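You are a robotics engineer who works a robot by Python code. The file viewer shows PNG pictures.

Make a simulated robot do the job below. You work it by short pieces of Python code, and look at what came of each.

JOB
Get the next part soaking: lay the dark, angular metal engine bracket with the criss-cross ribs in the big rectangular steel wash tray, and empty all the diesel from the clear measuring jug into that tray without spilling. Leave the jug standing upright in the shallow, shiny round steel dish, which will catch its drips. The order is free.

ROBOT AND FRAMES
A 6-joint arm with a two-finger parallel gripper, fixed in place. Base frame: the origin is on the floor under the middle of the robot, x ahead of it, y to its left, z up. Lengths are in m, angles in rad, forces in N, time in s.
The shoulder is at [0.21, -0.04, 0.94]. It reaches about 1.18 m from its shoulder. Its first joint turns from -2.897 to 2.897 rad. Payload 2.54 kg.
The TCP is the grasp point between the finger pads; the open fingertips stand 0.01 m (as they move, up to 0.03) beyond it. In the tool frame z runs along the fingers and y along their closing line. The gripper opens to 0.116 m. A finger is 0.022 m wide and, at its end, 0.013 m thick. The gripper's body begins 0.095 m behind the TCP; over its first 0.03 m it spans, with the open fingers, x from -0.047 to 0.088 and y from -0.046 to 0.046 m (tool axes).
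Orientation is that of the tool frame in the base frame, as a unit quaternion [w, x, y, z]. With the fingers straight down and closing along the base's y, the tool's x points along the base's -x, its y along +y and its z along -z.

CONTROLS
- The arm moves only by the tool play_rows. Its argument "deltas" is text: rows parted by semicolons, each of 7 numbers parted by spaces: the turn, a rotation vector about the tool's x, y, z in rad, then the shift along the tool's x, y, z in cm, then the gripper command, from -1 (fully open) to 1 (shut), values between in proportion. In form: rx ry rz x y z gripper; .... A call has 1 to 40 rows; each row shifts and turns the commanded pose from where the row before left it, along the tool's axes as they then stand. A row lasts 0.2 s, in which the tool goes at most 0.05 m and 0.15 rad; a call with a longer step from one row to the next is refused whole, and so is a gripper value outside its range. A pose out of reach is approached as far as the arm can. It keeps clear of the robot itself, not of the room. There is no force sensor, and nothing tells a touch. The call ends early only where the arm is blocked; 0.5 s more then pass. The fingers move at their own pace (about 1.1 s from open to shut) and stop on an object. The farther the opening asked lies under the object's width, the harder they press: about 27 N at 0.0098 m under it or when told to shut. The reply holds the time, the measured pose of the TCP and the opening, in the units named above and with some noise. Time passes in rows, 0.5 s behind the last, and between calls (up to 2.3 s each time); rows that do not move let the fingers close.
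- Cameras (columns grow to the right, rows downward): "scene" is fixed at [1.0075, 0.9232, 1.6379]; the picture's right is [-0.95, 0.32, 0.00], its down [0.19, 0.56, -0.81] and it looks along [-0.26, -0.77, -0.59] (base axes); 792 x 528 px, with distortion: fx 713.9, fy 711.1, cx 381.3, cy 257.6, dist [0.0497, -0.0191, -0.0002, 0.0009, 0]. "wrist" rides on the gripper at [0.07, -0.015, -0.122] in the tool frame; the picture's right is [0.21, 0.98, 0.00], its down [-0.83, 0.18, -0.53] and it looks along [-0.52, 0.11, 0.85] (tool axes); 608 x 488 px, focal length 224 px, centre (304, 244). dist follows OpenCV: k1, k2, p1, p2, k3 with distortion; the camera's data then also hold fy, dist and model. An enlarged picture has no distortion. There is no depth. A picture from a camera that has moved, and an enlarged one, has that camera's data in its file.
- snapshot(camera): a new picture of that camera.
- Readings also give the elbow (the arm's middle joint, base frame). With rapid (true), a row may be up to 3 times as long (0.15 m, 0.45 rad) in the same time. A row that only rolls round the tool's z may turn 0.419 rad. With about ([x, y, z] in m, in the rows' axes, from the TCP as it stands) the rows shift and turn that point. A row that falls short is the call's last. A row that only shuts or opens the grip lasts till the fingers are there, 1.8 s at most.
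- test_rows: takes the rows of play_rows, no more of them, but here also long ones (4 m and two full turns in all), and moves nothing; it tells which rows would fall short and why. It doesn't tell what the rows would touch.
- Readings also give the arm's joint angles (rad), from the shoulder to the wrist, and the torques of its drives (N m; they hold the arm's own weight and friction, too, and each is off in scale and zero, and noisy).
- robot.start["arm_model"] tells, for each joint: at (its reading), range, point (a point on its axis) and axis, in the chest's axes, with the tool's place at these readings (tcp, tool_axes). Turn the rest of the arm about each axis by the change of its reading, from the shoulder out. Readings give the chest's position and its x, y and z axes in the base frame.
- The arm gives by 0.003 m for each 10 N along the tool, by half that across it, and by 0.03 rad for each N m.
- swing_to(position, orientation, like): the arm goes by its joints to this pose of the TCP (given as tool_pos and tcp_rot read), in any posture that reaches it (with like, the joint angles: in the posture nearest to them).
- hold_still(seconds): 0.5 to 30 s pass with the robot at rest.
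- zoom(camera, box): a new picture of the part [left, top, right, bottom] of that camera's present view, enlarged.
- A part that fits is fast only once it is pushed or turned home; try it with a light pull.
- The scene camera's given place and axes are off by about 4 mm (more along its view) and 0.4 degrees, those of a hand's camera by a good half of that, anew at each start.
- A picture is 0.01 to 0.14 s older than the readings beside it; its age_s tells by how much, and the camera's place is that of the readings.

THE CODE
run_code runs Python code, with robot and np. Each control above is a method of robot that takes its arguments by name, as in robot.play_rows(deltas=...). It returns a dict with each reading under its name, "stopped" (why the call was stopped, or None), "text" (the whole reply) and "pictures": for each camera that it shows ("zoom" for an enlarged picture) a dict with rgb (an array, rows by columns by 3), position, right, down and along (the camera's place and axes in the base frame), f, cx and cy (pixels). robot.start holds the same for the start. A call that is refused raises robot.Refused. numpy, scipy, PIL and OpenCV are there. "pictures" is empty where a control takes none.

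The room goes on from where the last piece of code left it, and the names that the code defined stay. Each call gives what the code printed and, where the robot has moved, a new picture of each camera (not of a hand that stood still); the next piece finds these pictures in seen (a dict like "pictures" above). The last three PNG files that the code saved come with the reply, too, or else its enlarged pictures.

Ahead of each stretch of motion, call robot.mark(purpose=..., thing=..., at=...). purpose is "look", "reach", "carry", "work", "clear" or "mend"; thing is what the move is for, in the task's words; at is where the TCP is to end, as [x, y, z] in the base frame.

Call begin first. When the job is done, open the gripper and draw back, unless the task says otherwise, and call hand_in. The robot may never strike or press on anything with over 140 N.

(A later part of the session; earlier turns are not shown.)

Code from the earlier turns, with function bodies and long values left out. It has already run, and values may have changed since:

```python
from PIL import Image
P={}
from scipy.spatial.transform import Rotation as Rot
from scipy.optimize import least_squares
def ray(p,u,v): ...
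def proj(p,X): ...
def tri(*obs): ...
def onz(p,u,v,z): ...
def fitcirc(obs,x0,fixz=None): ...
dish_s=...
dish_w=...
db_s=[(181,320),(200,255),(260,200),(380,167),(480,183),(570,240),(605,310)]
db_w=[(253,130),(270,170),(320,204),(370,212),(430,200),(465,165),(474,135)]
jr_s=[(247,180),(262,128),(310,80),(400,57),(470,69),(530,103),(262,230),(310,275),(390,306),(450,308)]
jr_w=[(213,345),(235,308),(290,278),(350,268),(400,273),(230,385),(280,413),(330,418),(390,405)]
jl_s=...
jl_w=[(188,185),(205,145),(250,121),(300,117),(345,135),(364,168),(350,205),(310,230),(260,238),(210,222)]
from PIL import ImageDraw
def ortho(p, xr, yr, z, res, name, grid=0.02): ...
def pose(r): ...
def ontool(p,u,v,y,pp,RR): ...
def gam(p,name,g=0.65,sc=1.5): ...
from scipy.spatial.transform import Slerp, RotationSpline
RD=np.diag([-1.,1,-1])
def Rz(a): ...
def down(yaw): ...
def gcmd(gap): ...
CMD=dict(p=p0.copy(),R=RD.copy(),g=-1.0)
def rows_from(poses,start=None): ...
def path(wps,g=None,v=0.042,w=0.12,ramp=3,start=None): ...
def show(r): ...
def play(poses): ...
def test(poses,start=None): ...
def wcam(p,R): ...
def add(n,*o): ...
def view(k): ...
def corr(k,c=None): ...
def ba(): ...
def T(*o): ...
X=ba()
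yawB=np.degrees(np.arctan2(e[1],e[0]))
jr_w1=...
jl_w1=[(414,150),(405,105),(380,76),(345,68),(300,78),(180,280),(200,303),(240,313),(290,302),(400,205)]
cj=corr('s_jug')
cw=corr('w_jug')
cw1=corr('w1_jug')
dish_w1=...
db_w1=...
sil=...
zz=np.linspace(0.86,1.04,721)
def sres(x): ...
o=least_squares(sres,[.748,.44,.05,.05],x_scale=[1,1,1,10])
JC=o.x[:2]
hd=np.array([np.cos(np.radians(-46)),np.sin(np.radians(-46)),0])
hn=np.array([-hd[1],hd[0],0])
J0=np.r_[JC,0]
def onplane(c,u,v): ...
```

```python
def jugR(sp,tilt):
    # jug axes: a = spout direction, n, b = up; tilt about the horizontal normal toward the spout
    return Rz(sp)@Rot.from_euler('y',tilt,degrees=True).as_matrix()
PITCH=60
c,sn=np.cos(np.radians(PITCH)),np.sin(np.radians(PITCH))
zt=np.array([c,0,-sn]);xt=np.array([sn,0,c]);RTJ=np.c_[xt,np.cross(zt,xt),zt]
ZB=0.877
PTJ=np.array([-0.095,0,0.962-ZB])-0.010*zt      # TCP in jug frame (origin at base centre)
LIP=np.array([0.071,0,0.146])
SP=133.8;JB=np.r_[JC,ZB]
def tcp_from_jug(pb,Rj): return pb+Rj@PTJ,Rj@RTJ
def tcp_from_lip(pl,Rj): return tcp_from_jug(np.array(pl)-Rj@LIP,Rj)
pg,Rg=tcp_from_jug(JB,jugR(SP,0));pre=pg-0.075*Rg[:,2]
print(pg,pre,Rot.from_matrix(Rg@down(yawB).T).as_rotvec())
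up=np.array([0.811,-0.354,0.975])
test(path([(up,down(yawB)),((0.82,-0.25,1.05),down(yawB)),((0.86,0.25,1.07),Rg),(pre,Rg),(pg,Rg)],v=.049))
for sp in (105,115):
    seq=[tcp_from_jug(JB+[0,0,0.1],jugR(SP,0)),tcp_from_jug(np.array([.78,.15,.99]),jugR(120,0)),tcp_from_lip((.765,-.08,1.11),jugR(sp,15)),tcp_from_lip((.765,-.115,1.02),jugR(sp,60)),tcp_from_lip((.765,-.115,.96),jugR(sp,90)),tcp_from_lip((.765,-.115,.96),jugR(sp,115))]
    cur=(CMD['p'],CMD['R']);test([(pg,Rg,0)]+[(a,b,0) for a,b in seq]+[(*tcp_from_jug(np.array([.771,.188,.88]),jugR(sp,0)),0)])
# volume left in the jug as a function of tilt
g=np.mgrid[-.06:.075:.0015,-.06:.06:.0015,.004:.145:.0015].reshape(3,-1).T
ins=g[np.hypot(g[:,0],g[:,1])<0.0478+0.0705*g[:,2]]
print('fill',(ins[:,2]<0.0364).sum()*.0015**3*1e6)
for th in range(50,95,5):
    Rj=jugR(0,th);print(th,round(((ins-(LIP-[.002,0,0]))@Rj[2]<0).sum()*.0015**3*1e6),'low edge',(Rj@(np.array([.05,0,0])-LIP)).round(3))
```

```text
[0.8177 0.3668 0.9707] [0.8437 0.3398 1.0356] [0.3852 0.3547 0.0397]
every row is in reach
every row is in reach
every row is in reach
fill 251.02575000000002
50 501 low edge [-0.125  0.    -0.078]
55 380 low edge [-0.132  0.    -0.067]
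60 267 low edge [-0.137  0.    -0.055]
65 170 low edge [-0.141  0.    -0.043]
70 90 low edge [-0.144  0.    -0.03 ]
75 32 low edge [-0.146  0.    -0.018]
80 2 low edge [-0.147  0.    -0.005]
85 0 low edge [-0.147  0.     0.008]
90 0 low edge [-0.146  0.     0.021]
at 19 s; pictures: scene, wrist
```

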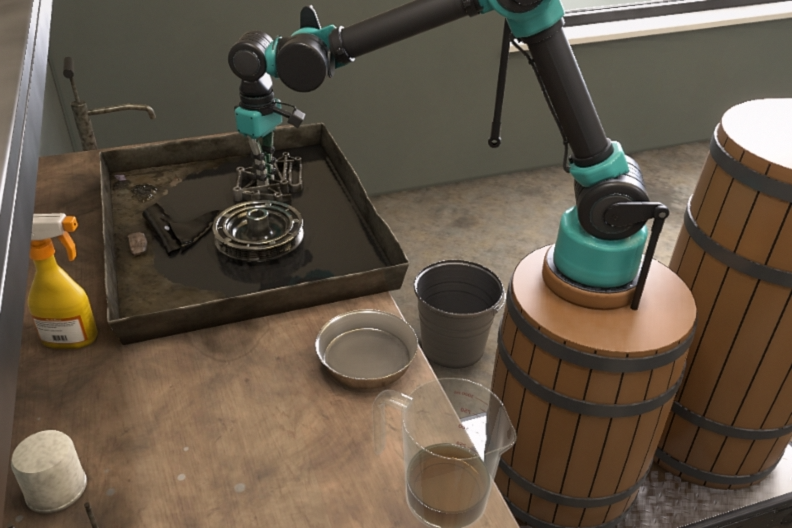

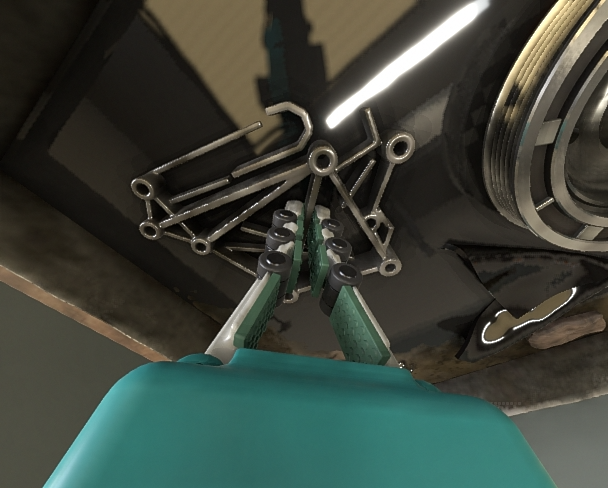

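```python
robot.mark(purpose='clear',thing='engine bracket',at=[0.81,-0.355,0.975])
r=play([(CMD['p'],CMD['R'],gcmd(0.017))])
g0=CMD['g']
ps=path([((0.81,-0.355,0.955),down(yawB)),((0.81,-0.352,0.985),down(yawB)),((0.82,-0.25,1.05),Rot.from_rotvec([.06,.055,0]).as_matrix()@down(yawB)),((0.855,0.24,1.075),Rg),(pre,Rg)],g=lambda x:g0+np.clip((x-0.2)/0.5,0,1)*(gcmd(0.06)-g0),v=0.046,ramp=4)
print(len(ps),[q[0].round(3) for q in ps[:6]])
robot.mark(purpose='reach',thing="measuring jug's handle",at=[float(v) for v in pg])
r=play(ps)
P['w7_j']=robot.zoom(camera='wrist', box=[170,0,470,300])['pictures']['zoom']
P['s7_j']=robot.zoom(camera='scene', box=[320,330,540,528])['pictures']['zoom']
```

```text
t 20.1 stop None p [ 0.812  -0.3556  0.9203] err [ 0.002  -0.0006  0.0003] rot err [-0.003   0.0079 -0.0006] gap 0.0169
 q [0.48, 0.513, 0.0, 1.991, -0.005, 1.574, 0.368] tau [0.15, -32.39, 0.34, -13.76, -0.22, 0.23, 0.02]
22 [array([ 0.81 , -0.355,  0.926]), array([ 0.81 , -0.355,  0.942]), array([ 0.81 , -0.354,  0.97 ]), array([ 0.811, -0.341,  1.005]), array([ 0.815, -0.306,  1.031]), array([ 0.819, -0.265,  1.047])]
t 25.6 stop None p [0.8436 0.3395 1.0336] err [-0.0001 -0.0003 -0.002 ] rot err [-0.0045  0.0057  0.0042] gap 0.0604
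 q [-0.386, 0.688, 0.0, 1.663, 0.49, 1.763, 1.239] tau [1.26, -37.88, 0.46, -13.58, 0.7, 0.35, 0.0]
at 26 s; pictures: scene, wrist, 053_zoom.png, 054_zoom.png
```

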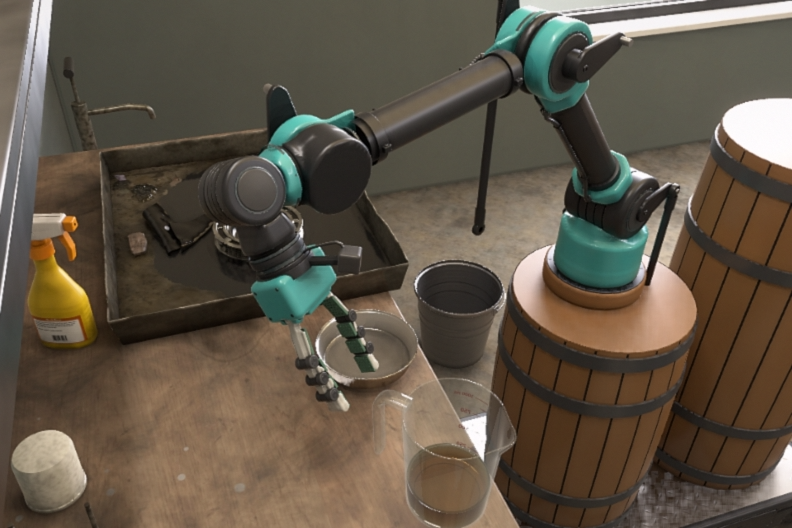

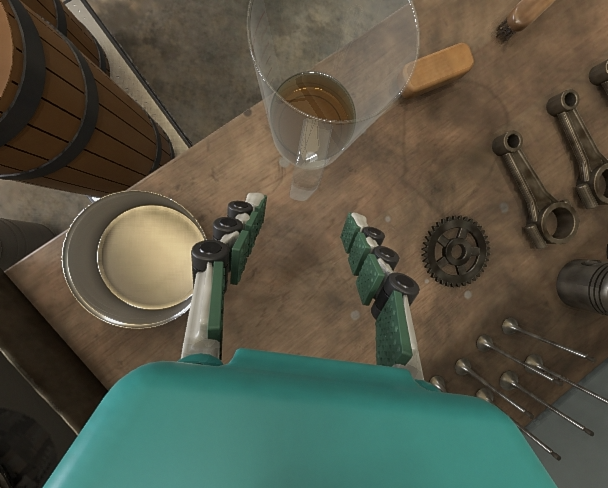

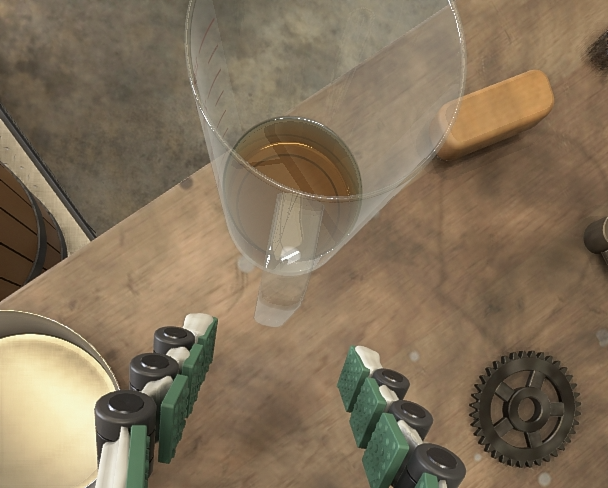

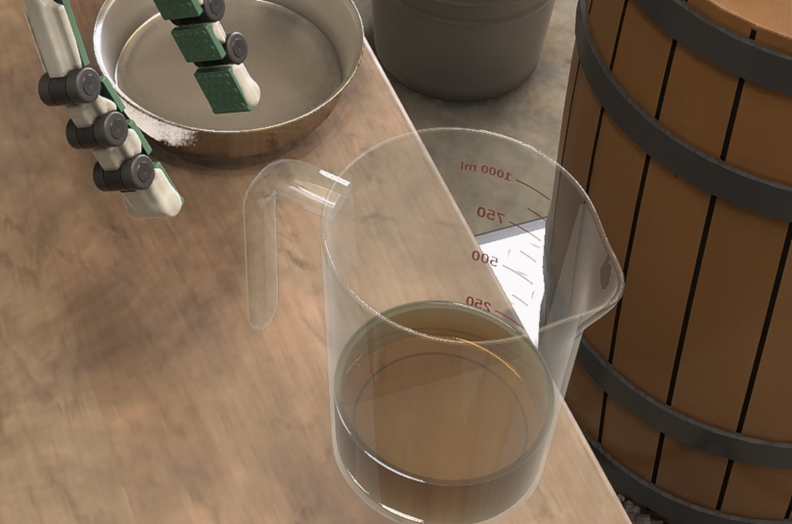

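```python
P['w7']=seen['wrist'];P['s7']=seen['scene']
P['w7_h']=robot.zoom(camera='wrist', box=[245,60,385,215])['pictures']['zoom']
def jugmodel(pb,Rj):
    t=np.linspace(0,2*np.pi,73);L=[]
    for z in (0,0.145): L.append(np.c_[(0.0498+.0705*z)*np.cos(t),(0.0498+.0705*z)*np.sin(t),np.full(73,z)])
    for y in (-.009,.009): L.append(np.array([[-.058,y,.132],[-.085,y,.13],[-.096,y,.115],[-.094,y,.025]]))
    L.append(np.array([[.06,0,.145],LIP]))
    return [pb+l@Rj.T for l in L]
def overlay(k,lines,name,sc=1.6):
    c=corr(k);I=Image.fromarray(c['rgb']);I=I.resize((int(I.width*sc),int(I.height*sc)),Image.LANCZOS);d=ImageDraw.Draw(I)
    for l in lines: d.line([tuple(q) for q in proj(c,l)*sc],fill=(0,255,0),width=1)
    I.save(name)
overlay('w7_h',jugmodel(JB,jugR(SP,0)),'a.png');overlay('s7_j',jugmodel(JB,jugR(SP,0)),'b.png',1.2)
dish7=[(63,255),(75,217),(105,195),(135,190),(170,199),(195,220),(68,285),(90,312),(135,327),(170,322)]
print('dish',fitcirc([(corr('w7'),dish7),(corr('w_br'),dish_w),(corr('w1_dish'),dish_w1)],[.77,.17,.91,.08]))
print('dish',fitcirc([(corr('s_dish'),dish_s),(corr('w7'),dish7),(corr('w1_dish'),dish_w1)],[.77,.17,.91,.08]))
```

```text
dish (array([0.7697, 0.1875, 0.9194, 0.0745]), np.float64(0.005561315796779015))
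dish (array([0.7697, 0.1876, 0.9179, 0.0747]), np.float64(0.006038118761839614))
at 26 s; pictures: a.png, b.png
```

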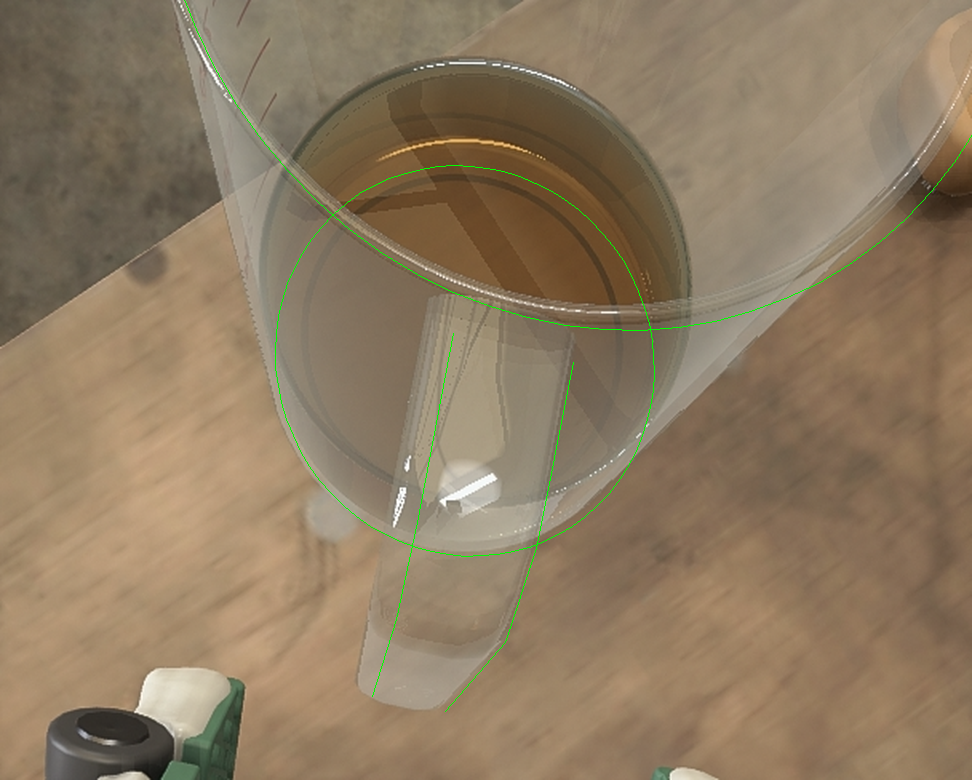

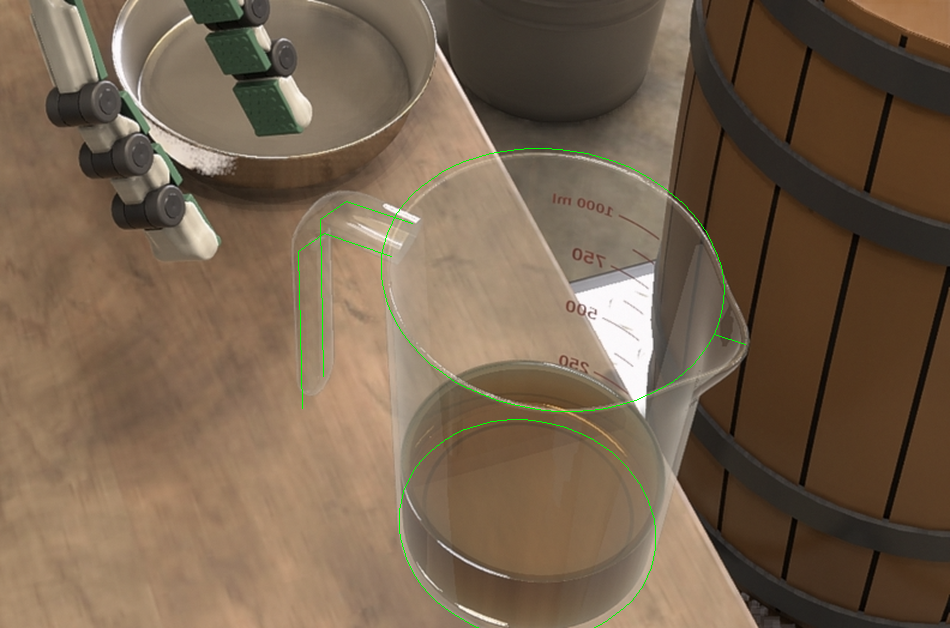

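```python
pg2=pg-0.0015*Rg[:,1]+np.array([0,0,0.001])
robot.mark(purpose='reach',thing="measuring jug's handle",at=[float(v) for v in pg2])
r=play(path([(pg2,Rg)],g=gcmd(0.042),v=0.022,ramp=2))
r=play([(CMD['p'],CMD['R'],1.0)])
P['w8_j']=robot.zoom(camera='wrist', box=[170,0,470,330])['pictures']['zoom']
P['s8_j']=robot.zoom(camera='scene', box=[320,330,540,528])['pictures']['zoom']
```

```text
t 27.2 stop None p [0.8169 0.3658 0.9701] err [ 0.0003  0.     -0.0016] rot err [-0.0063  0.0064  0.0047] gap 0.0425
 q [-0.429, 0.679, 0.0, 1.833, 0.497, 1.744, 1.279] tau [1.38, -37.61, 0.45, -14.27, 0.63, 0.38, -0.04]
t 28.6 stop None p [0.8174 0.3659 0.9705] err [ 0.0008  0.0001 -0.0012] rot err [0.0011 0.0039 0.002 ] gap 0.0217
 q [-0.429, 0.679, 0.0, 1.833, 0.501, 1.742, 1.276] tau [0.15, -36.78, 0.12, -13.26, 0.74, 0.64, 0.04]
at 29 s; pictures: scene, wrist, 059_zoom.png, 060_zoom.png
```

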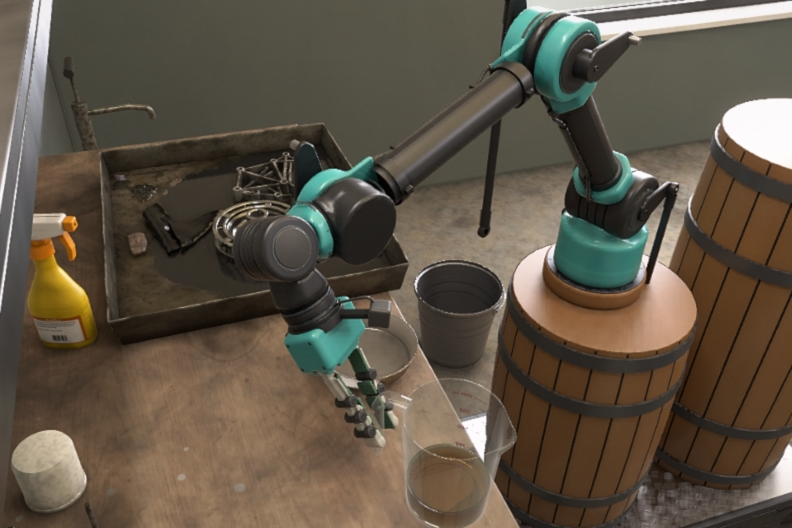

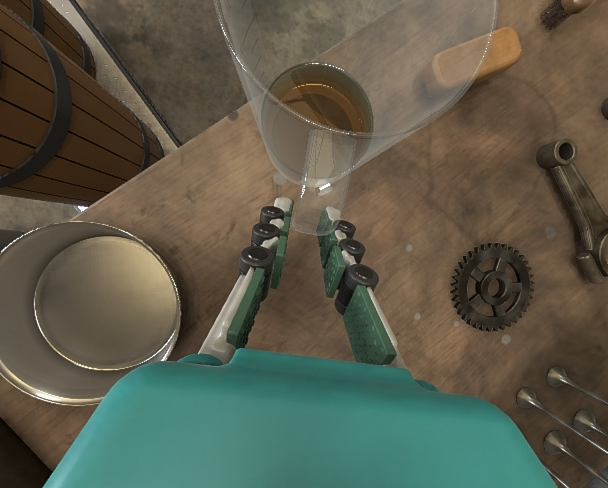

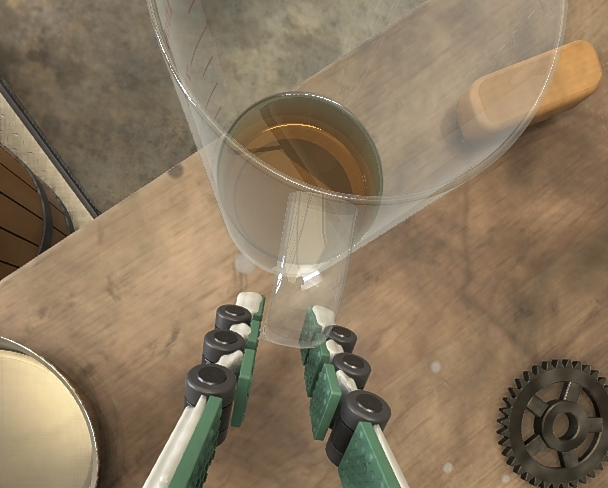

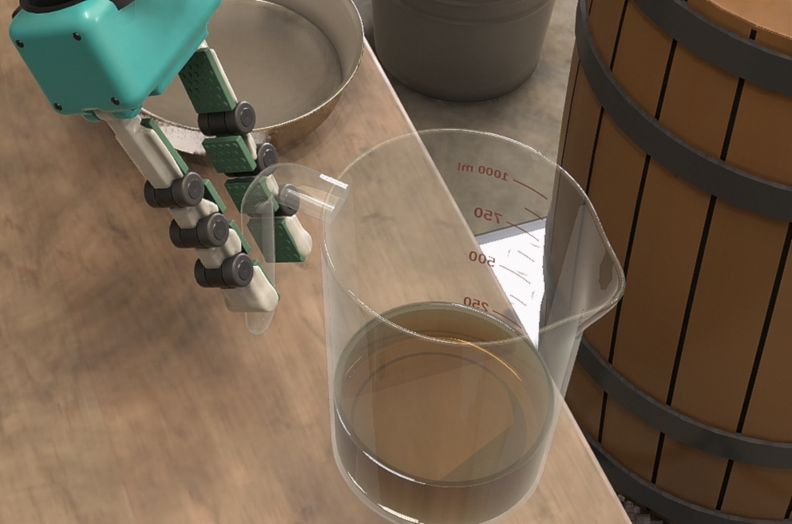

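```python
P['w8']=seen['wrist'];P['s8']=seen['scene'];r8=r
robot.mark(purpose='carry',thing='measuring jug',at=[0.80,-0.22,1.10])
r=play(path([(pg2+[0,0,0.03],Rg),(pg2+[0.003,-0.012,0.085],Rg)],v=0.016,ramp=2.5))
P['w9_j']=robot.zoom(camera='wrist', box=[170,0,470,330])['pictures']['zoom']
P['s9_j']=robot.zoom(camera='scene', box=[320,290,560,510])['pictures']['zoom']
```

```text
t 30.5 stop None p [0.8197 0.3538 1.0561] err [ 0.0001  0.     -0.0006] rot err [-0.0035  0.0031  0.0035] gap 0.0217
 q [-0.415, 0.637, 0.0, 1.642, 0.494, 1.747, 1.264] tau [0.69, -37.09, -0.19, -14.71, 1.32, 0.62, -0.02]
at 31 s; pictures: scene, wrist, 063_zoom.png, 064_zoom.png
```

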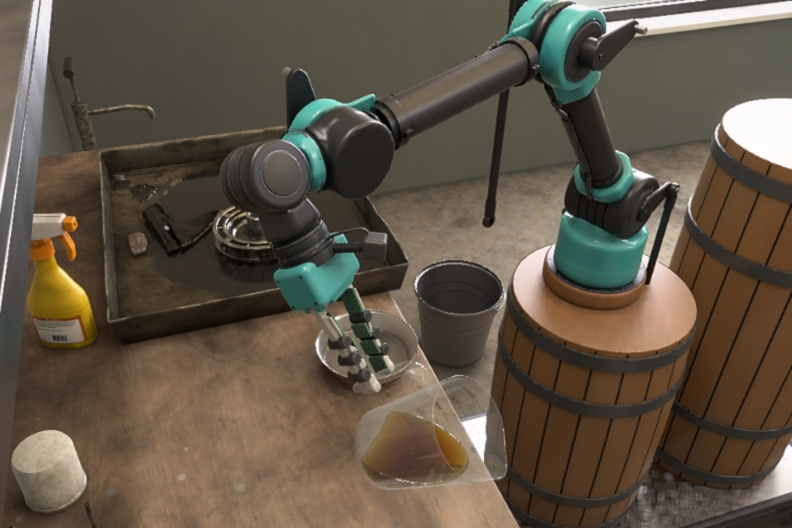

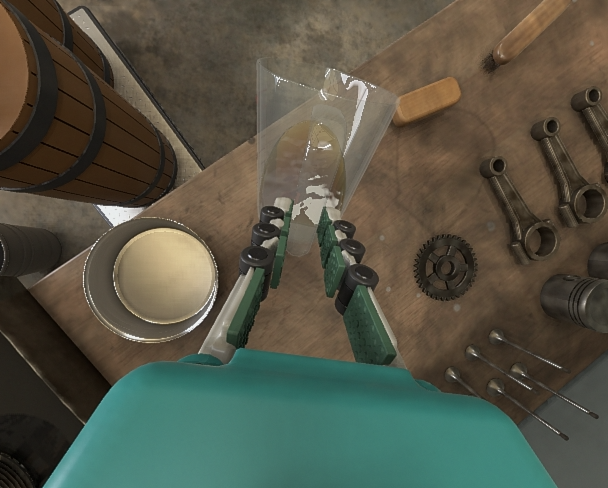

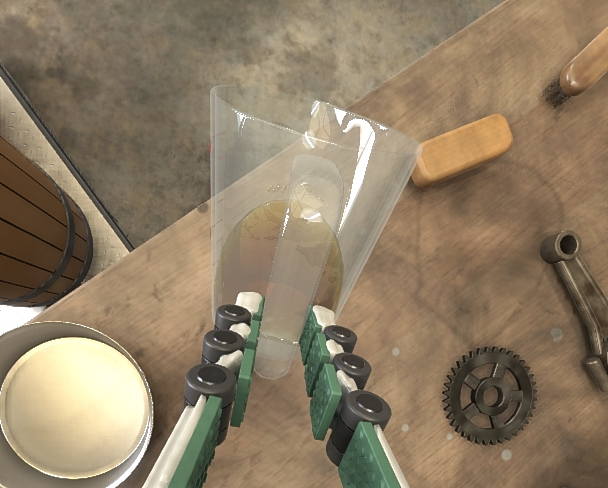

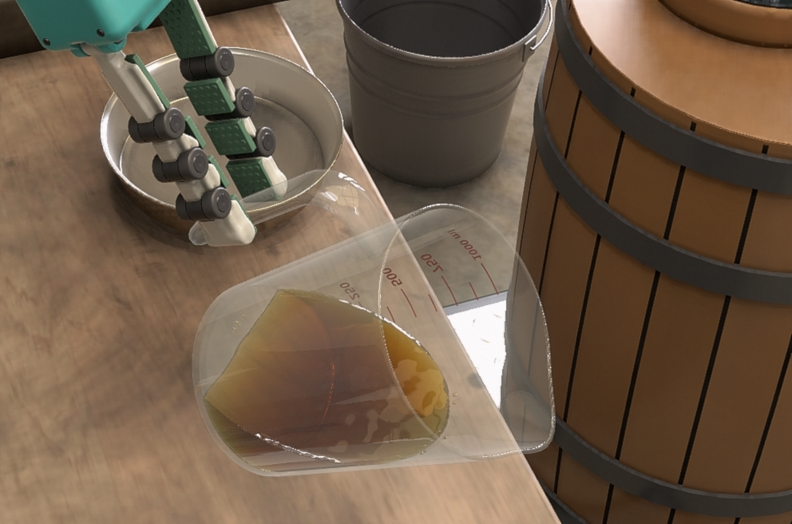

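```python
P['w9']=seen['wrist'];P['s9']=seen['scene'];r9=r
zr=robot.zoom(camera='scene', box=[340,350,540,500]);P['s9_k']=zr['pictures']['zoom'];print(zr['text'])
P['w9_k']=robot.zoom(camera='wrist', box=[220,40,430,270])['pictures']['zoom']
def jl(x):  # base centre, spout heading, tilt, roll
    return jugmodel(np.array(x[:3]),jugR(x[3],x[4])@Rot.from_euler('x',x[5],degrees=True).as_matrix())
t=np.linspace(0,2*np.pi,721)
def circ(x,z,rad):
    Rj=jugR(x[3],x[4])@Rot.from_euler('x',x[5],degrees=True).as_matrix()
    return np.array(x[:3])+np.c_[rad*np.cos(t),rad*np.sin(t),np.full(t.size,z)]@Rj.T,Rj
def fitjug(x0,rim,sil,pts,base=()):
    def res(x):
        C,Rj=circ(x,0.145,0.0592);out=[]
        for k,ps in rim:
            uv=proj(corr(k),C)
            for q in ps: out.append(np.linalg.norm(uv-q,axis=1).min())
        B,_=circ(x,0.002,0.049)
        for k,ps in base:
            uv=proj(corr(k),B)
            for q in ps: out.append(np.linalg.norm(uv-q,axis=1).min())
        for k,ps in sil:
            c=corr(k)
            for u,v in ps:
                o,d=ray(c,u,v);o=Rj.T@(o-x[:3]);d=Rj.T@d
                s0=-(o[:2]@d[:2])/(d[:2]@d[:2]);Q=o+np.outer(s0+np.linspace(-.05,.05,201),d)
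                out.append((np.hypot(Q[:,0],Q[:,1])-(0.0498+0.0705*Q[:,2])).min()*c['f']/s0)
        for k,loc,q in pts: out+=list(proj(corr(k),x[:3]+Rj@loc)[0]-q)
        return np.array(out)
    o=least_squares(res,np.array(x0,float),x_scale=[.001]*3+[.5]*3,diff_step=None,loss='soft_l1',f_scale=2);print('fit',o.x,'max',np.abs(o.fun).max().round(1),'rms',o.fun.std().round(1));return o.x
Rj0=jugR(SP,0);MK={k:Rj0.T@(X[k]-JB) for k in ('m1000','m750','m500','m250')}
xj=fitjug([0.83,0.35,0.92,134,55,0],[('s9_j',[(445,204),(405,222),(383,265),(381,320),(400,380),(430,422),(490,226),(525,270),(545,330)])],
   [('s9_j',[(260,273),(380,228),(280,475),(420,465)]),('w9_j',[(210,100),(213,280),(410,170),(350,290)])],
   [('s9_j',MK['m1000'],(481,263)),('s9_j',MK['m750'],(440,276)),('s9_j',MK['m500'],(401,289)),('s9_j',LIP,(545,448)),('w9_j',LIP,(316,101))],
   [('s9_j',[(193,370),(200,320),(205,420),(235,462)])])
B,Rj=circ(xj,0,0.0498);E=B[B[:,2].argmin()];print('lowest',E)
p9,R9=pose(r9);print('TCP in jug',Rj.T@(p9-xj[:3]),'was',PTJ)
overlay('s9_k',jl(xj),'a.png',1.3);overlay('w9_k',jl(xj),'b.png',1.3)
```

```text
3.50 times; it has an f, cx and cy of its own
fit [  0.808    0.3715   0.9102 131.5836  48.2957  -2.4121] max 9.5 rms 3.0
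lowest [0.7848 0.3951 0.873 ]
TCP in jug [-0.1229 -0.0004  0.0814] was [-0.1     0.      0.0937]
at 32 s; pictures: a.png, b.png
```

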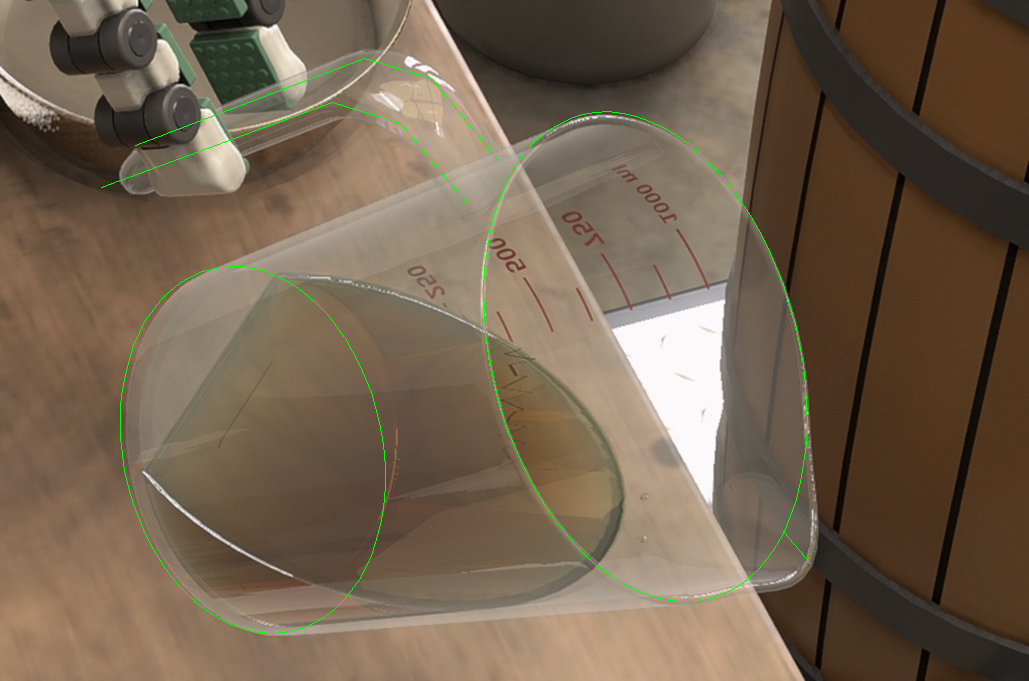

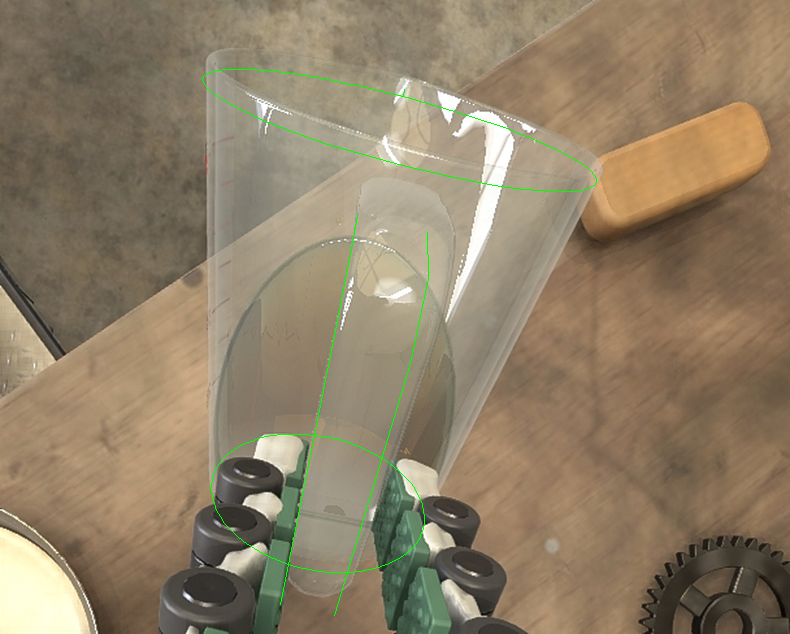

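```python
print('gear',onz(corr('w9'),445,267,0.88))
av=Rz(SP)[:,0];L=0.16
ph0,ph1=np.radians(23.3),np.radians(67.2)
n=14;u=(np.arange(1,n+1)/n);u=u*u*(3-2*u)
ph=ph0+(ph1-ph0)*u
st=CMD['p'].copy()
ps=[(st-av*0.98*L*(np.sin(f)-np.sin(ph0))+np.array([0,0,L*(np.cos(f)-np.cos(ph0))]),Rg,1.0) for f in ph]
print(ps[-1][0])
robot.mark(purpose='mend',thing='measuring jug',at=[float(v) for v in ps[-1][0]])
r=play(ps)
P['w10_j']=robot.zoom(camera='wrist', box=[170,0,470,330])['pictures']['zoom']
P['s10_j']=robot.zoom(camera='scene', box=[270,300,520,510])['pictures']['zoom']
```

```text
gear [0.9963 0.5174 0.88  ]
[0.8768 0.2942 0.9717]
t 35.1 stop None p [0.8772 0.294  0.9722] err [ 0.0004 -0.0002  0.0005] rot err [0.0005 0.0125 0.0038] gap 0.0217
 q [-0.314, 0.757, 0.0, 1.775, 0.483, 1.799, 1.175] tau [-0.16, -39.54, 0.02, -14.4, 0.59, 0.36, -0.02]
at 35 s; pictures: scene, wrist, 069_zoom.png, 070_zoom.png
```

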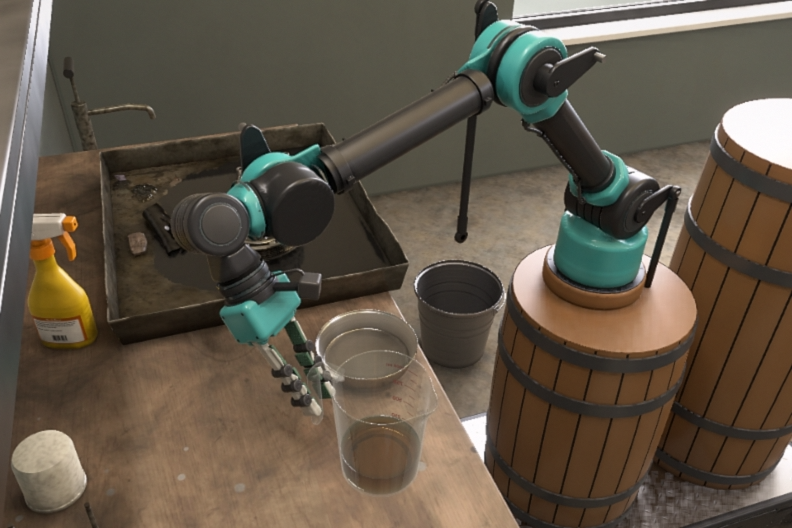

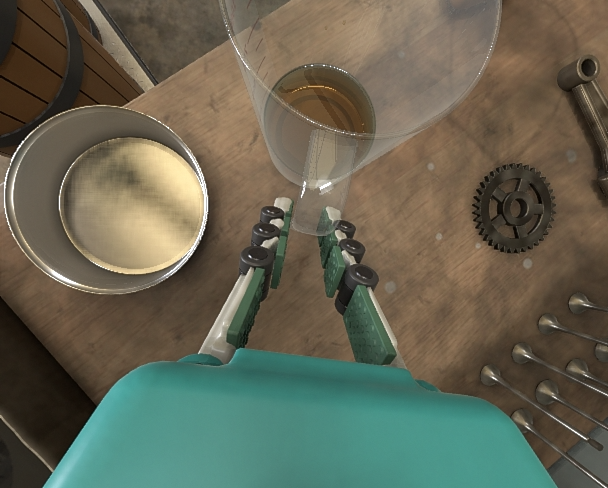

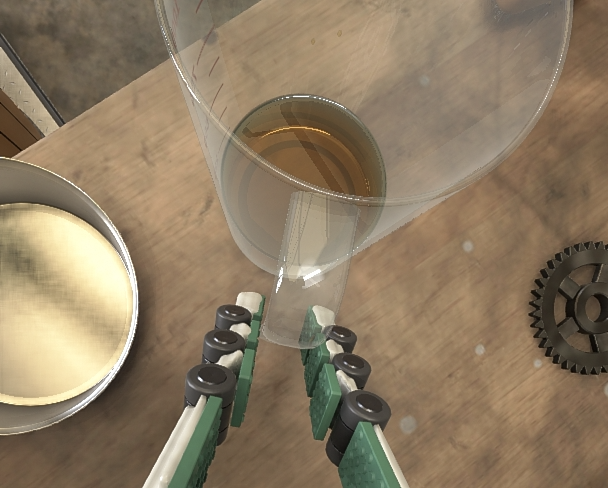

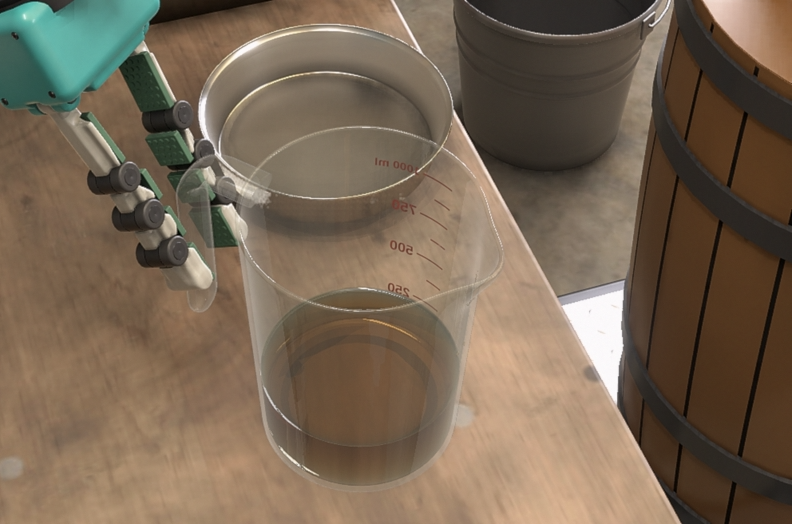

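```python
P['w10']=seen['wrist'];P['s10']=seen['scene'];r10=r
xj=fitjug([0.81,0.366,0.877,133,0,0],[('s10_j',[(365,127),(300,140),(255,175),(430,142),(472,180),(252,255),(300,297),(370,311)]),('w10_j',[(158,20),(185,100),(240,162),(300,192),(370,202),(450,192),(520,150),(560,85)])],
   [('s10_j',[(247,290),(263,425),(471,320),(455,425)]),('w10_j',[(190,125),(232,235),(380,237),(440,201)])],
   [('s10_j',MK['m1000'],(425,174)),('s10_j',MK['m750'],(421,213)),('s10_j',MK['m500'],(418,253)),('s10_j',LIP,(502,263))],
   [('s10_j',[(290,466),(355,490),(420,470)])])
overlay('s10_j',jl(xj),'a.png',1.3);overlay('w10_j',jl(xj),'b.png',1.3)
SH=np.array([0.2107,-0.039,0.9402])
def ik(p,R):
    W=p-0.245*R[:,2]-SH;hd=np.arctan2(W[1],W[0]);rr=np.hypot(W[0],W[1])-0.1;h=W[2];d=np.hypot(rr,h)
    a=np.arctan2(h,rr)+np.arccos((.445**2+d*d-.3947**2)/(2*.445*d));el=np.array([np.cos(a),np.sin(a)])*.445
    q2=np.pi/2-a;q4=np.pi/2-np.arctan2(h-el[1],rr-el[0])
    Q=Rz(np.degrees(hd)).T@R;z=Q[:,2];q6=np.arccos(z[0]);q5=np.arctan2(z[1],-z[2])
    M=Rot.from_euler('x',q5).as_matrix()@Rot.from_euler('y',q6-np.pi/2).as_matrix()@RD
    N=M.T@Q;q7=np.arctan2(N[1,0],N[0,0])
    return np.array([-hd,q2,q4,q5,q6,q7])
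print(ik(*pose(r10)),r10['joint angles'])
```

```text
fit [  0.8109   0.3688   0.8753 134.0453   0.1687  -0.7169] max 8.3 rms 2.6
[-0.3138  0.7595  1.774   0.4841  1.8025  1.1762] [-0.314, 0.757, 0.0, 1.775, 0.483, 1.799, 1.175]
at 35 s; pictures: a.png, b.png
```

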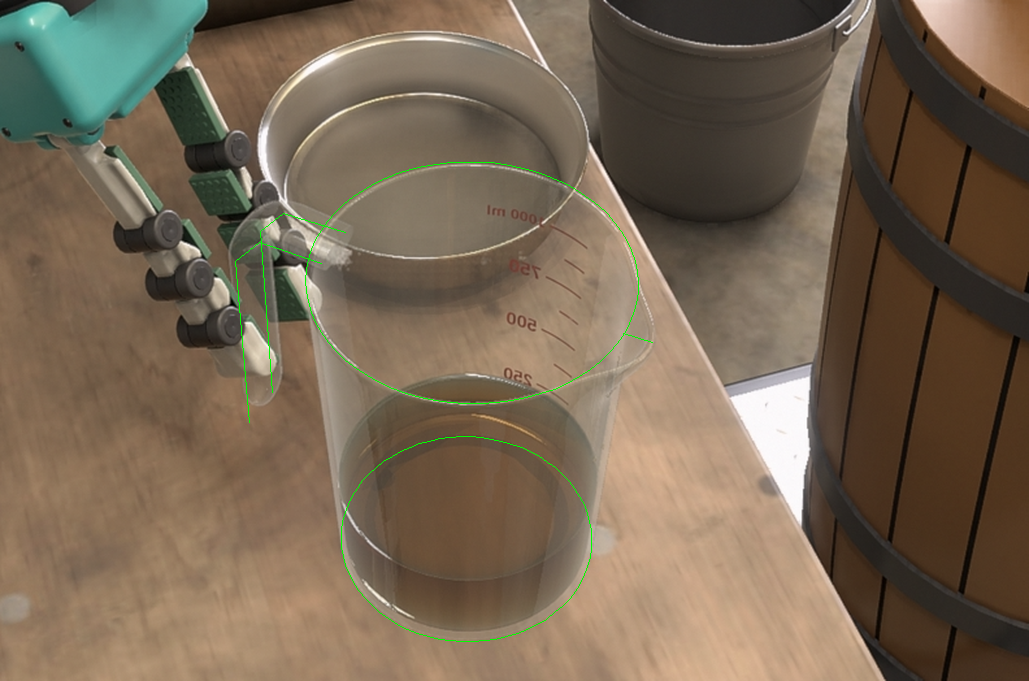

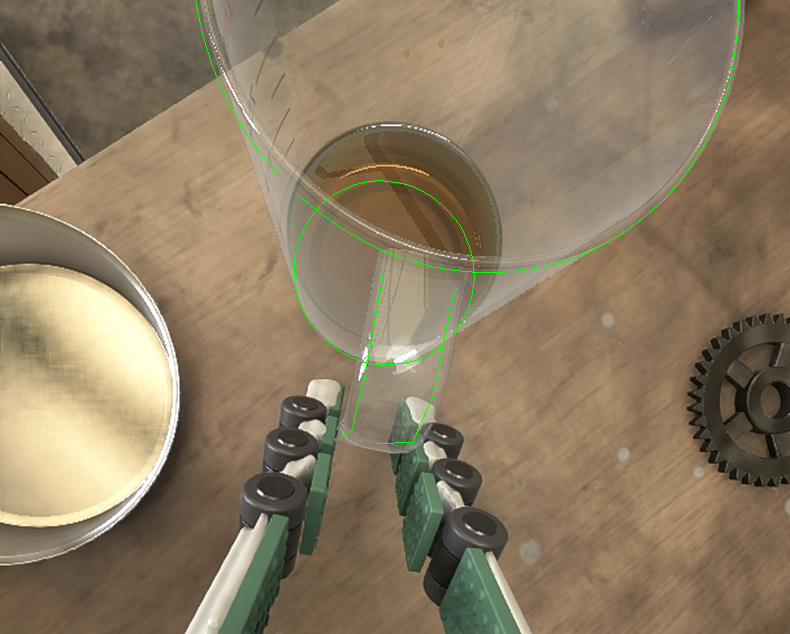

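```python
JB=np.array([0.811,0.369,ZB]);SP=134.0
c,sn=np.cos(np.radians(20)),np.sin(np.radians(20))
zt=np.array([0,-c,-sn]);xt=np.array([0,-sn,c]);RTJ=np.c_[xt,np.cross(zt,xt),zt]
PTJ=np.array([0,0,0.063])
pb,Rb=tcp_from_jug(JB,jugR(SP,0));preb=pb-0.095*Rb[:,2]
def handpts(p,R,gap):
    tip=0.03-0.02*(gap/0.116)**2;L=[]
    for sg in (1,-1):
        for z in np.linspace(tip,tip-0.075,7):
            for x in (-.012,.012):
                for y in (0,0.013 if z>tip-0.02 else 0.022): L.append([x,sg*(gap/2+y),z])
    for z in (-.095,-.125,-.16):
        for x in np.linspace(-.047,.088 if z>-.15 else .047,6):
            for y in (-.046,0,.046): L.append([x,y,z])
    for z in (-.2,-.245,-.29):
        for a in np.linspace(0,6.28,9): L.append([.06*np.cos(a),.06*np.sin(a),z])
    return p+np.array(L)@R.T
def cloud_box_rim():
    cs=np.array([[1.12,.051],[.651,.05],[.649,-.5],[1.118,-.502],[1.12,.051]])
    return np.vstack([np.c_[np.linspace(cs[i],cs[i+1],120),np.full(120,0.942)] for i in range(4)])
tt=np.linspace(0,2*np.pi,90)
def ring(c,r,z): return np.c_[c[0]+r*np.cos(tt),c[1]+r*np.sin(tt),np.full(tt.size,z)]
DC=np.array([0.7700,0.1877])
OB=dict(rim=cloud_box_rim(),dish=ring(DC,.075,.919),pul=np.vstack([ring((.861,-.16),r_,.93) for r_ in (.081,.06,.04)]+[ring((.861,-.16),.018,.952)]),br=np.vstack([ring((.80,-.36),r_,.916) for r_ in (.1,.07,.04,.01)]))
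def jugcloud(pb_,Rj):
    L=[ring((0,0),.0498+.0705*z,z) for z in np.linspace(0,.146,16)]+[np.c_[np.full(20,a),np.full(20,y),np.linspace(.024,.135,20)] for a in (-.089,-.102) for y in (-.011,.011)]+[np.c_[np.linspace(-.06,-.1,10),np.full(10,y),np.full(10,z)] for y in (-.011,.011) for z in (.124,.139)]+[LIP[None]]
    return pb_+np.vstack(L)@Rj.T
from scipy.spatial import cKDTree
def clear(ps,jug=None,held=False,every=1):
    for i,(p,R,g) in enumerate(ps):
        if i%every and i!=len(ps)-1: continue
        H=handpts(p,R,0.058*(1-g) if not held else 0.109);o={}
        if held:
            Rj=R@RTJ.T;H=np.vstack([H,jugcloud(p-Rj@PTJ,Rj)]);o['tilt']=round(float(np.degrees(np.arccos(Rj[2,2]))));o['lip']=(p+Rj@(LIP-PTJ)).round(3)
        for k,C in list(OB.items())+([('jug',jug)] if jug is not None else []): o[k]=round(float(cKDTree(C).query(H)[0].min()),3)
        print(i,p.round(3),'zmin %.3f'%H[:,2].min(),o,ik(p,R).round(2))
def slerp(A,B,t): return Slerp([0,1],Rot.from_matrix([A,B]))(t).as_matrix()
st=CMD['p'];g0=gcmd(0.05)
ps_re=path([(st-0.04*Rg[:,2],Rg),(st-0.075*Rg[:,2]+[-.012,-.012,0],slerp(Rg,Rb,0.08)),((0.80,0.235,1.035),slerp(Rg,Rb,0.6)),(preb+[-.005,-.018,0.022],slerp(Rg,Rb,0.93)),(preb,Rb)],g=lambda x:g0+np.clip((x-0.25)/0.45,0,1)*(-1-g0),v=0.035,w=0.13,ramp=3)
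clear(ps_re,jugcloud(JB,jugR(SP,0)));test(ps_re)
clear(path([(pb,Rb)],g=-1,v=0.03,start=(preb,Rb)),jugcloud(JB,jugR(SP,0)))
for sp in (134,120):
    for tl in (0,30,60,90,110): print(sp,tl,ik(*tcp_from_lip((.765,-.115,1.0),jugR(sp,tl))).round(2))
```

```text
0 [0.879 0.293 0.976] zmin 0.948 {'rim': 0.174, 'dish': 0.048, 'pul': 0.299, 'br': 0.482, 'jug': 0.011} [-0.31  0.75  1.76  0.48  1.79  1.17]
1 [0.887 0.288 0.991] zmin 0.962 {'rim': 0.178, 'dish': 0.059, 'pul': 0.3, 'br': 0.483, 'jug': 0.012} [-0.3   0.76  1.72  0.48  1.8   1.16]
2 [0.891 0.274 1.015] zmin 0.986 {'rim': 0.183, 'dish': 0.076, 'pul': 0.298, 'br': 0.477, 'jug': 0.007} [-0.28  0.75  1.67  0.48  1.8   1.16]
3 [0.891 0.256 1.036] zmin 1.006 {'rim': 0.181, 'dish': 0.091, 'pul': 0.286, 'br': 0.46, 'jug': 0.017} [-0.24  0.69  1.67  0.54  1.76  1.2 ]
4 [0.888 0.25  1.037] zmin 1.006 {'rim': 0.17, 'dish': 0.089, 'pul': 0.273, 'br': 0.442, 'jug': 0.023} [-0.21  0.64  1.73  0.6   1.7   1.26]
5 [0.879 0.245 1.037] zmin 1.005 {'rim': 0.161, 'dish': 0.087, 'pul': 0.262, 'br': 0.424, 'jug': 0.027} [-0.19  0.57  1.79  0.67  1.64  1.33]
6 [0.865 0.241 1.036] zmin 1.006 {'rim': 0.153, 'dish': 0.087, 'pul': 0.253, 'br': 0.408, 'jug': 0.028} [-0.17  0.5   1.85  0.72  1.57  1.39]
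7 [0.849 0.239 1.036] zmin 1.006 {'rim': 0.147, 'dish': 0.089, 'pul': 0.247, 'br': 0.386, 'jug': 0.03} [-0.16  0.43  1.92  0.78  1.49  1.46]
8 [0.833 0.237 1.036] zmin 1.006 {'rim': 0.142, 'dish': 0.09, 'pul': 0.234, 'br': 0.363, 'jug': 0.036} [-0.15  0.36  1.98  0.83  1.41  1.52]
9 [0.816 0.235 1.035] zmin 1.007 {'rim': 0.139, 'dish': 0.09, 'pul': 0.227, 'br': 0.346, 'jug': 0.045} [-0.15  0.29  2.04  0.87  1.33  1.59]
10 [0.801 0.235 1.035] zmin 1.009 {'rim': 0.137, 'dish': 0.09, 'pul': 0.226, 'br': 0.337, 'jug': 0.056} [-0.15  0.23  2.09  0.91  1.23  1.65]
11 [0.786 0.238 1.033] zmin 1.008 {'rim': 0.131, 'dish': 0.09, 'pul': 0.227, 'br': 0.336, 'jug': 0.066} [-0.17  0.17  2.15  0.94  1.13  1.73]
12 [0.769 0.249 1.026] zmin 1.002 {'rim': 0.125, 'dish': 0.089, 'pul': 0.234, 'br': 0.342, 'jug': 0.063} [-0.21  0.13  2.21  0.95  1.    1.82]
13 [0.753 0.264 1.015] zmin 0.994 {'rim': 0.115, 'dish': 0.087, 'pul': 0.25, 'br': 0.354, 'jug': 0.06} [-0.27  0.1   2.29  0.94  0.85  1.93]
14 [0.743 0.28  1.002] zmin 0.983 {'rim': 0.11, 'dish': 0.072, 'pul': 0.27, 'br': 0.374, 'jug': 0.053} [-0.34  0.1   2.37  0.89  0.69  2.07]
15 [0.742 0.294 0.989] zmin 0.973 {'rim': 0.106, 'dish': 0.057, 'pul': 0.287, 'br': 0.394, 'jug': 0.046} [-0.41  0.13  2.44  0.8   0.56  2.23]
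16 [0.745 0.304 0.977] zmin 0.962 {'rim': 0.105, 'dish': 0.044, 'pul': 0.297, 'br': 0.406, 'jug': 0.041} [-0.45  0.17  2.5   0.72  0.48  2.35]
17 [0.747 0.307 0.972] zmin 0.958 {'rim': 0.106, 'dish': 0.039, 'pul': 0.3, 'br': 0.411, 'jug': 0.038} [-0.47  0.19  2.52  0.69  0.46  2.4 ]
every row is in reach
0 [0.749 0.31  0.971] zmin 0.956 {'rim': 0.106, 'dish': 0.038, 'pul': 0.3, 'br': 0.411, 'jug': 0.036} [-0.47  0.2   2.52  0.68  0.46  2.41]
1 [0.757 0.317 0.967] zmin 0.952 {'rim': 0.104, 'dish': 0.037, 'pul': 0.3, 'br': 0.413, 'jug': 0.027} [-0.48  0.23  2.53  0.67  0.45  2.42]
2 [0.771 0.33  0.96 ] zmin 0.946 {'rim': 0.105, 'dish': 0.035, 'pul': 0.3, 'br': 0.417, 'jug': 0.016} [-0.49  0.28  2.53  0.65  0.44  2.44]
3 [0.787 0.346 0.952] zmin 0.937 {'rim': 0.104, 'dish': 0.027, 'pul': 0.3, 'br': 0.423, 'jug': 0.007} [-0.5   0.33  2.54  0.63  0.44  2.47]
4 [0.8   0.359 0.945] zmin 0.931 {'rim': 0.104, 'dish': 0.017, 'pul': 0.3, 'br': 0.429, 'jug': 0.003} [-0.51  0.37  2.54  0.61  0.43  2.49]
5 [0.808 0.366 0.941] zmin 0.927 {'rim': 0.106, 'dish': 0.011, 'pul': 0.3, 'br': 0.433, 'jug': 0.003} [-0.52  0.4   2.54  0.6   0.43  2.5 ]
6 [0.811 0.369 0.94 ] zmin 0.925 {'rim': 0.107, 'dish': 0.009, 'pul': 0.3, 'br': 0.434, 'jug': 0.004} [-0.52  0.41  2.54  0.6   0.43  2.5 ]
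134 0 [0.58 0.49 2.57 1.21 1.36 1.65]
134 30 [0.58 0.4  2.49 1.25 1.18 1.15]
134 60 [0.56 0.31 2.44 1.37 1.04 0.6 ]
134 90 [0.55 0.23 2.44 1.57 0.96 0.  ]
134 110 [ 0.53  0.2   2.48  1.71  0.97 -0.41]
120 0 [0.57 0.41 2.65 1.18 1.13 1.74]
120 30 [0.56 0.31 2.55 1.2  0.94 1.25]
120 60 [0.54 0.21 2.49 1.32 0.77 0.68]
120 90 [0.49 0.13 2.48 1.57 0.67 0.  ]
120 110 [ 0.46  0.1   2.5   1.76  0.66 -0.48]
at 35 s; pictures: scene, wrist
```

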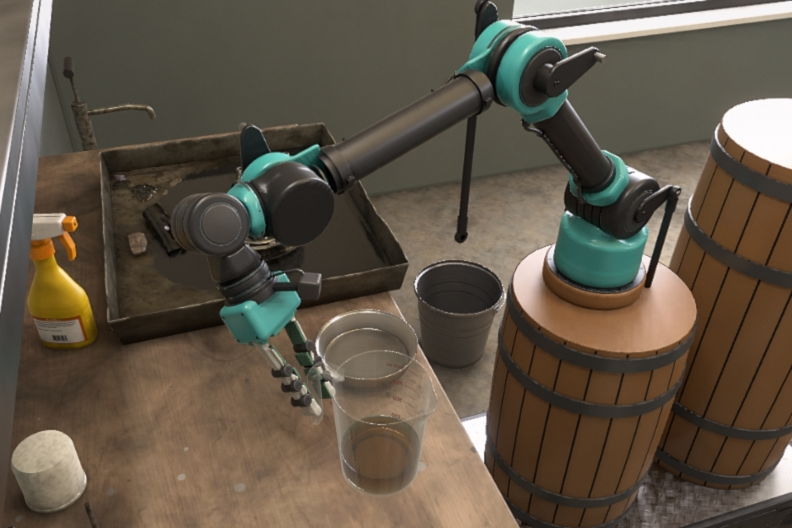

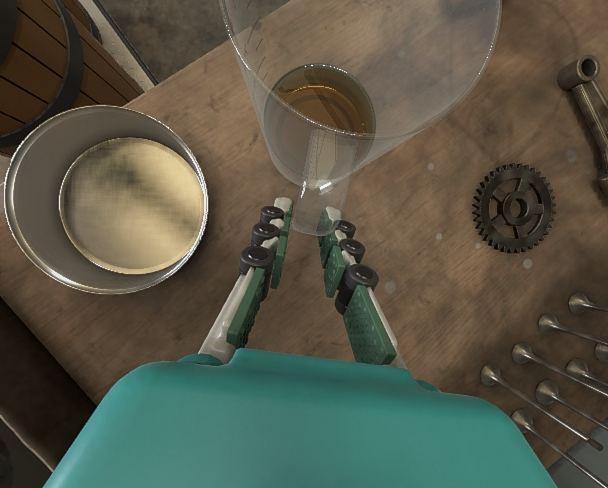

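```python
ps_re=path([(st-0.06*Rg[:,2],Rg),(st-0.088*Rg[:,2]+[-.012,-.012,0],slerp(Rg,Rb,0.08)),((0.80,0.235,1.04),slerp(Rg,Rb,0.6)),(preb+[-.005,-.018,0.022],slerp(Rg,Rb,0.93)),(preb,Rb)],g=lambda x:g0+np.clip((x-0.25)/0.45,0,1)*(-1-g0),v=0.035,w=0.13,ramp=3)
J=cKDTree(jugcloud(JB,jugR(SP,0)));print([round(float(J.query(handpts(p,R,0.058*(1-g)))[0].min()),3) for p,R,g in ps_re])
robot.mark(purpose='mend',thing='measuring jug',at=[float(v) for v in pb])
r=play([(CMD['p'],CMD['R'],g0)])
r=play(ps_re)
P['w11_j']=robot.zoom(camera='wrist', box=[150,0,480,330])['pictures']['zoom']
P['s11_j']=robot.zoom(camera='scene', box=[270,300,520,510])['pictures']['zoom']
```

```text
[0.011, 0.014, 0.012, 0.021, 0.031, 0.035, 0.036, 0.037, 0.041, 0.048, 0.058, 0.067, 0.063, 0.06, 0.054, 0.047, 0.041, 0.038]
t 36.1 stop None p [0.8768 0.2929 0.9701] err [ 0.     -0.0013 -0.0016] rot err [-0.0042  0.0014  0.0033] gap 0.0504
 q [-0.316, 0.752, 0.0, 1.777, 0.478, 1.794, 1.173] tau [0.25, -39.57, 0.24, -13.98, 0.57, 0.41, 0.01]
t 40.9 stop None p [0.7477 0.3059 0.9712] err [ 0.0009 -0.0011 -0.0013] rot err [-0.001   0.0052  0.0064] gap 0.1159
 q [-0.463, 0.192, 0.0, 2.519, 0.7, 0.464, 2.389] tau [1.18, -19.34, 0.22, -10.68, 0.44, -1.01, 0.01]
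at 41 s; pictures: scene, wrist, 076_zoom.png, 077_zoom.png
```

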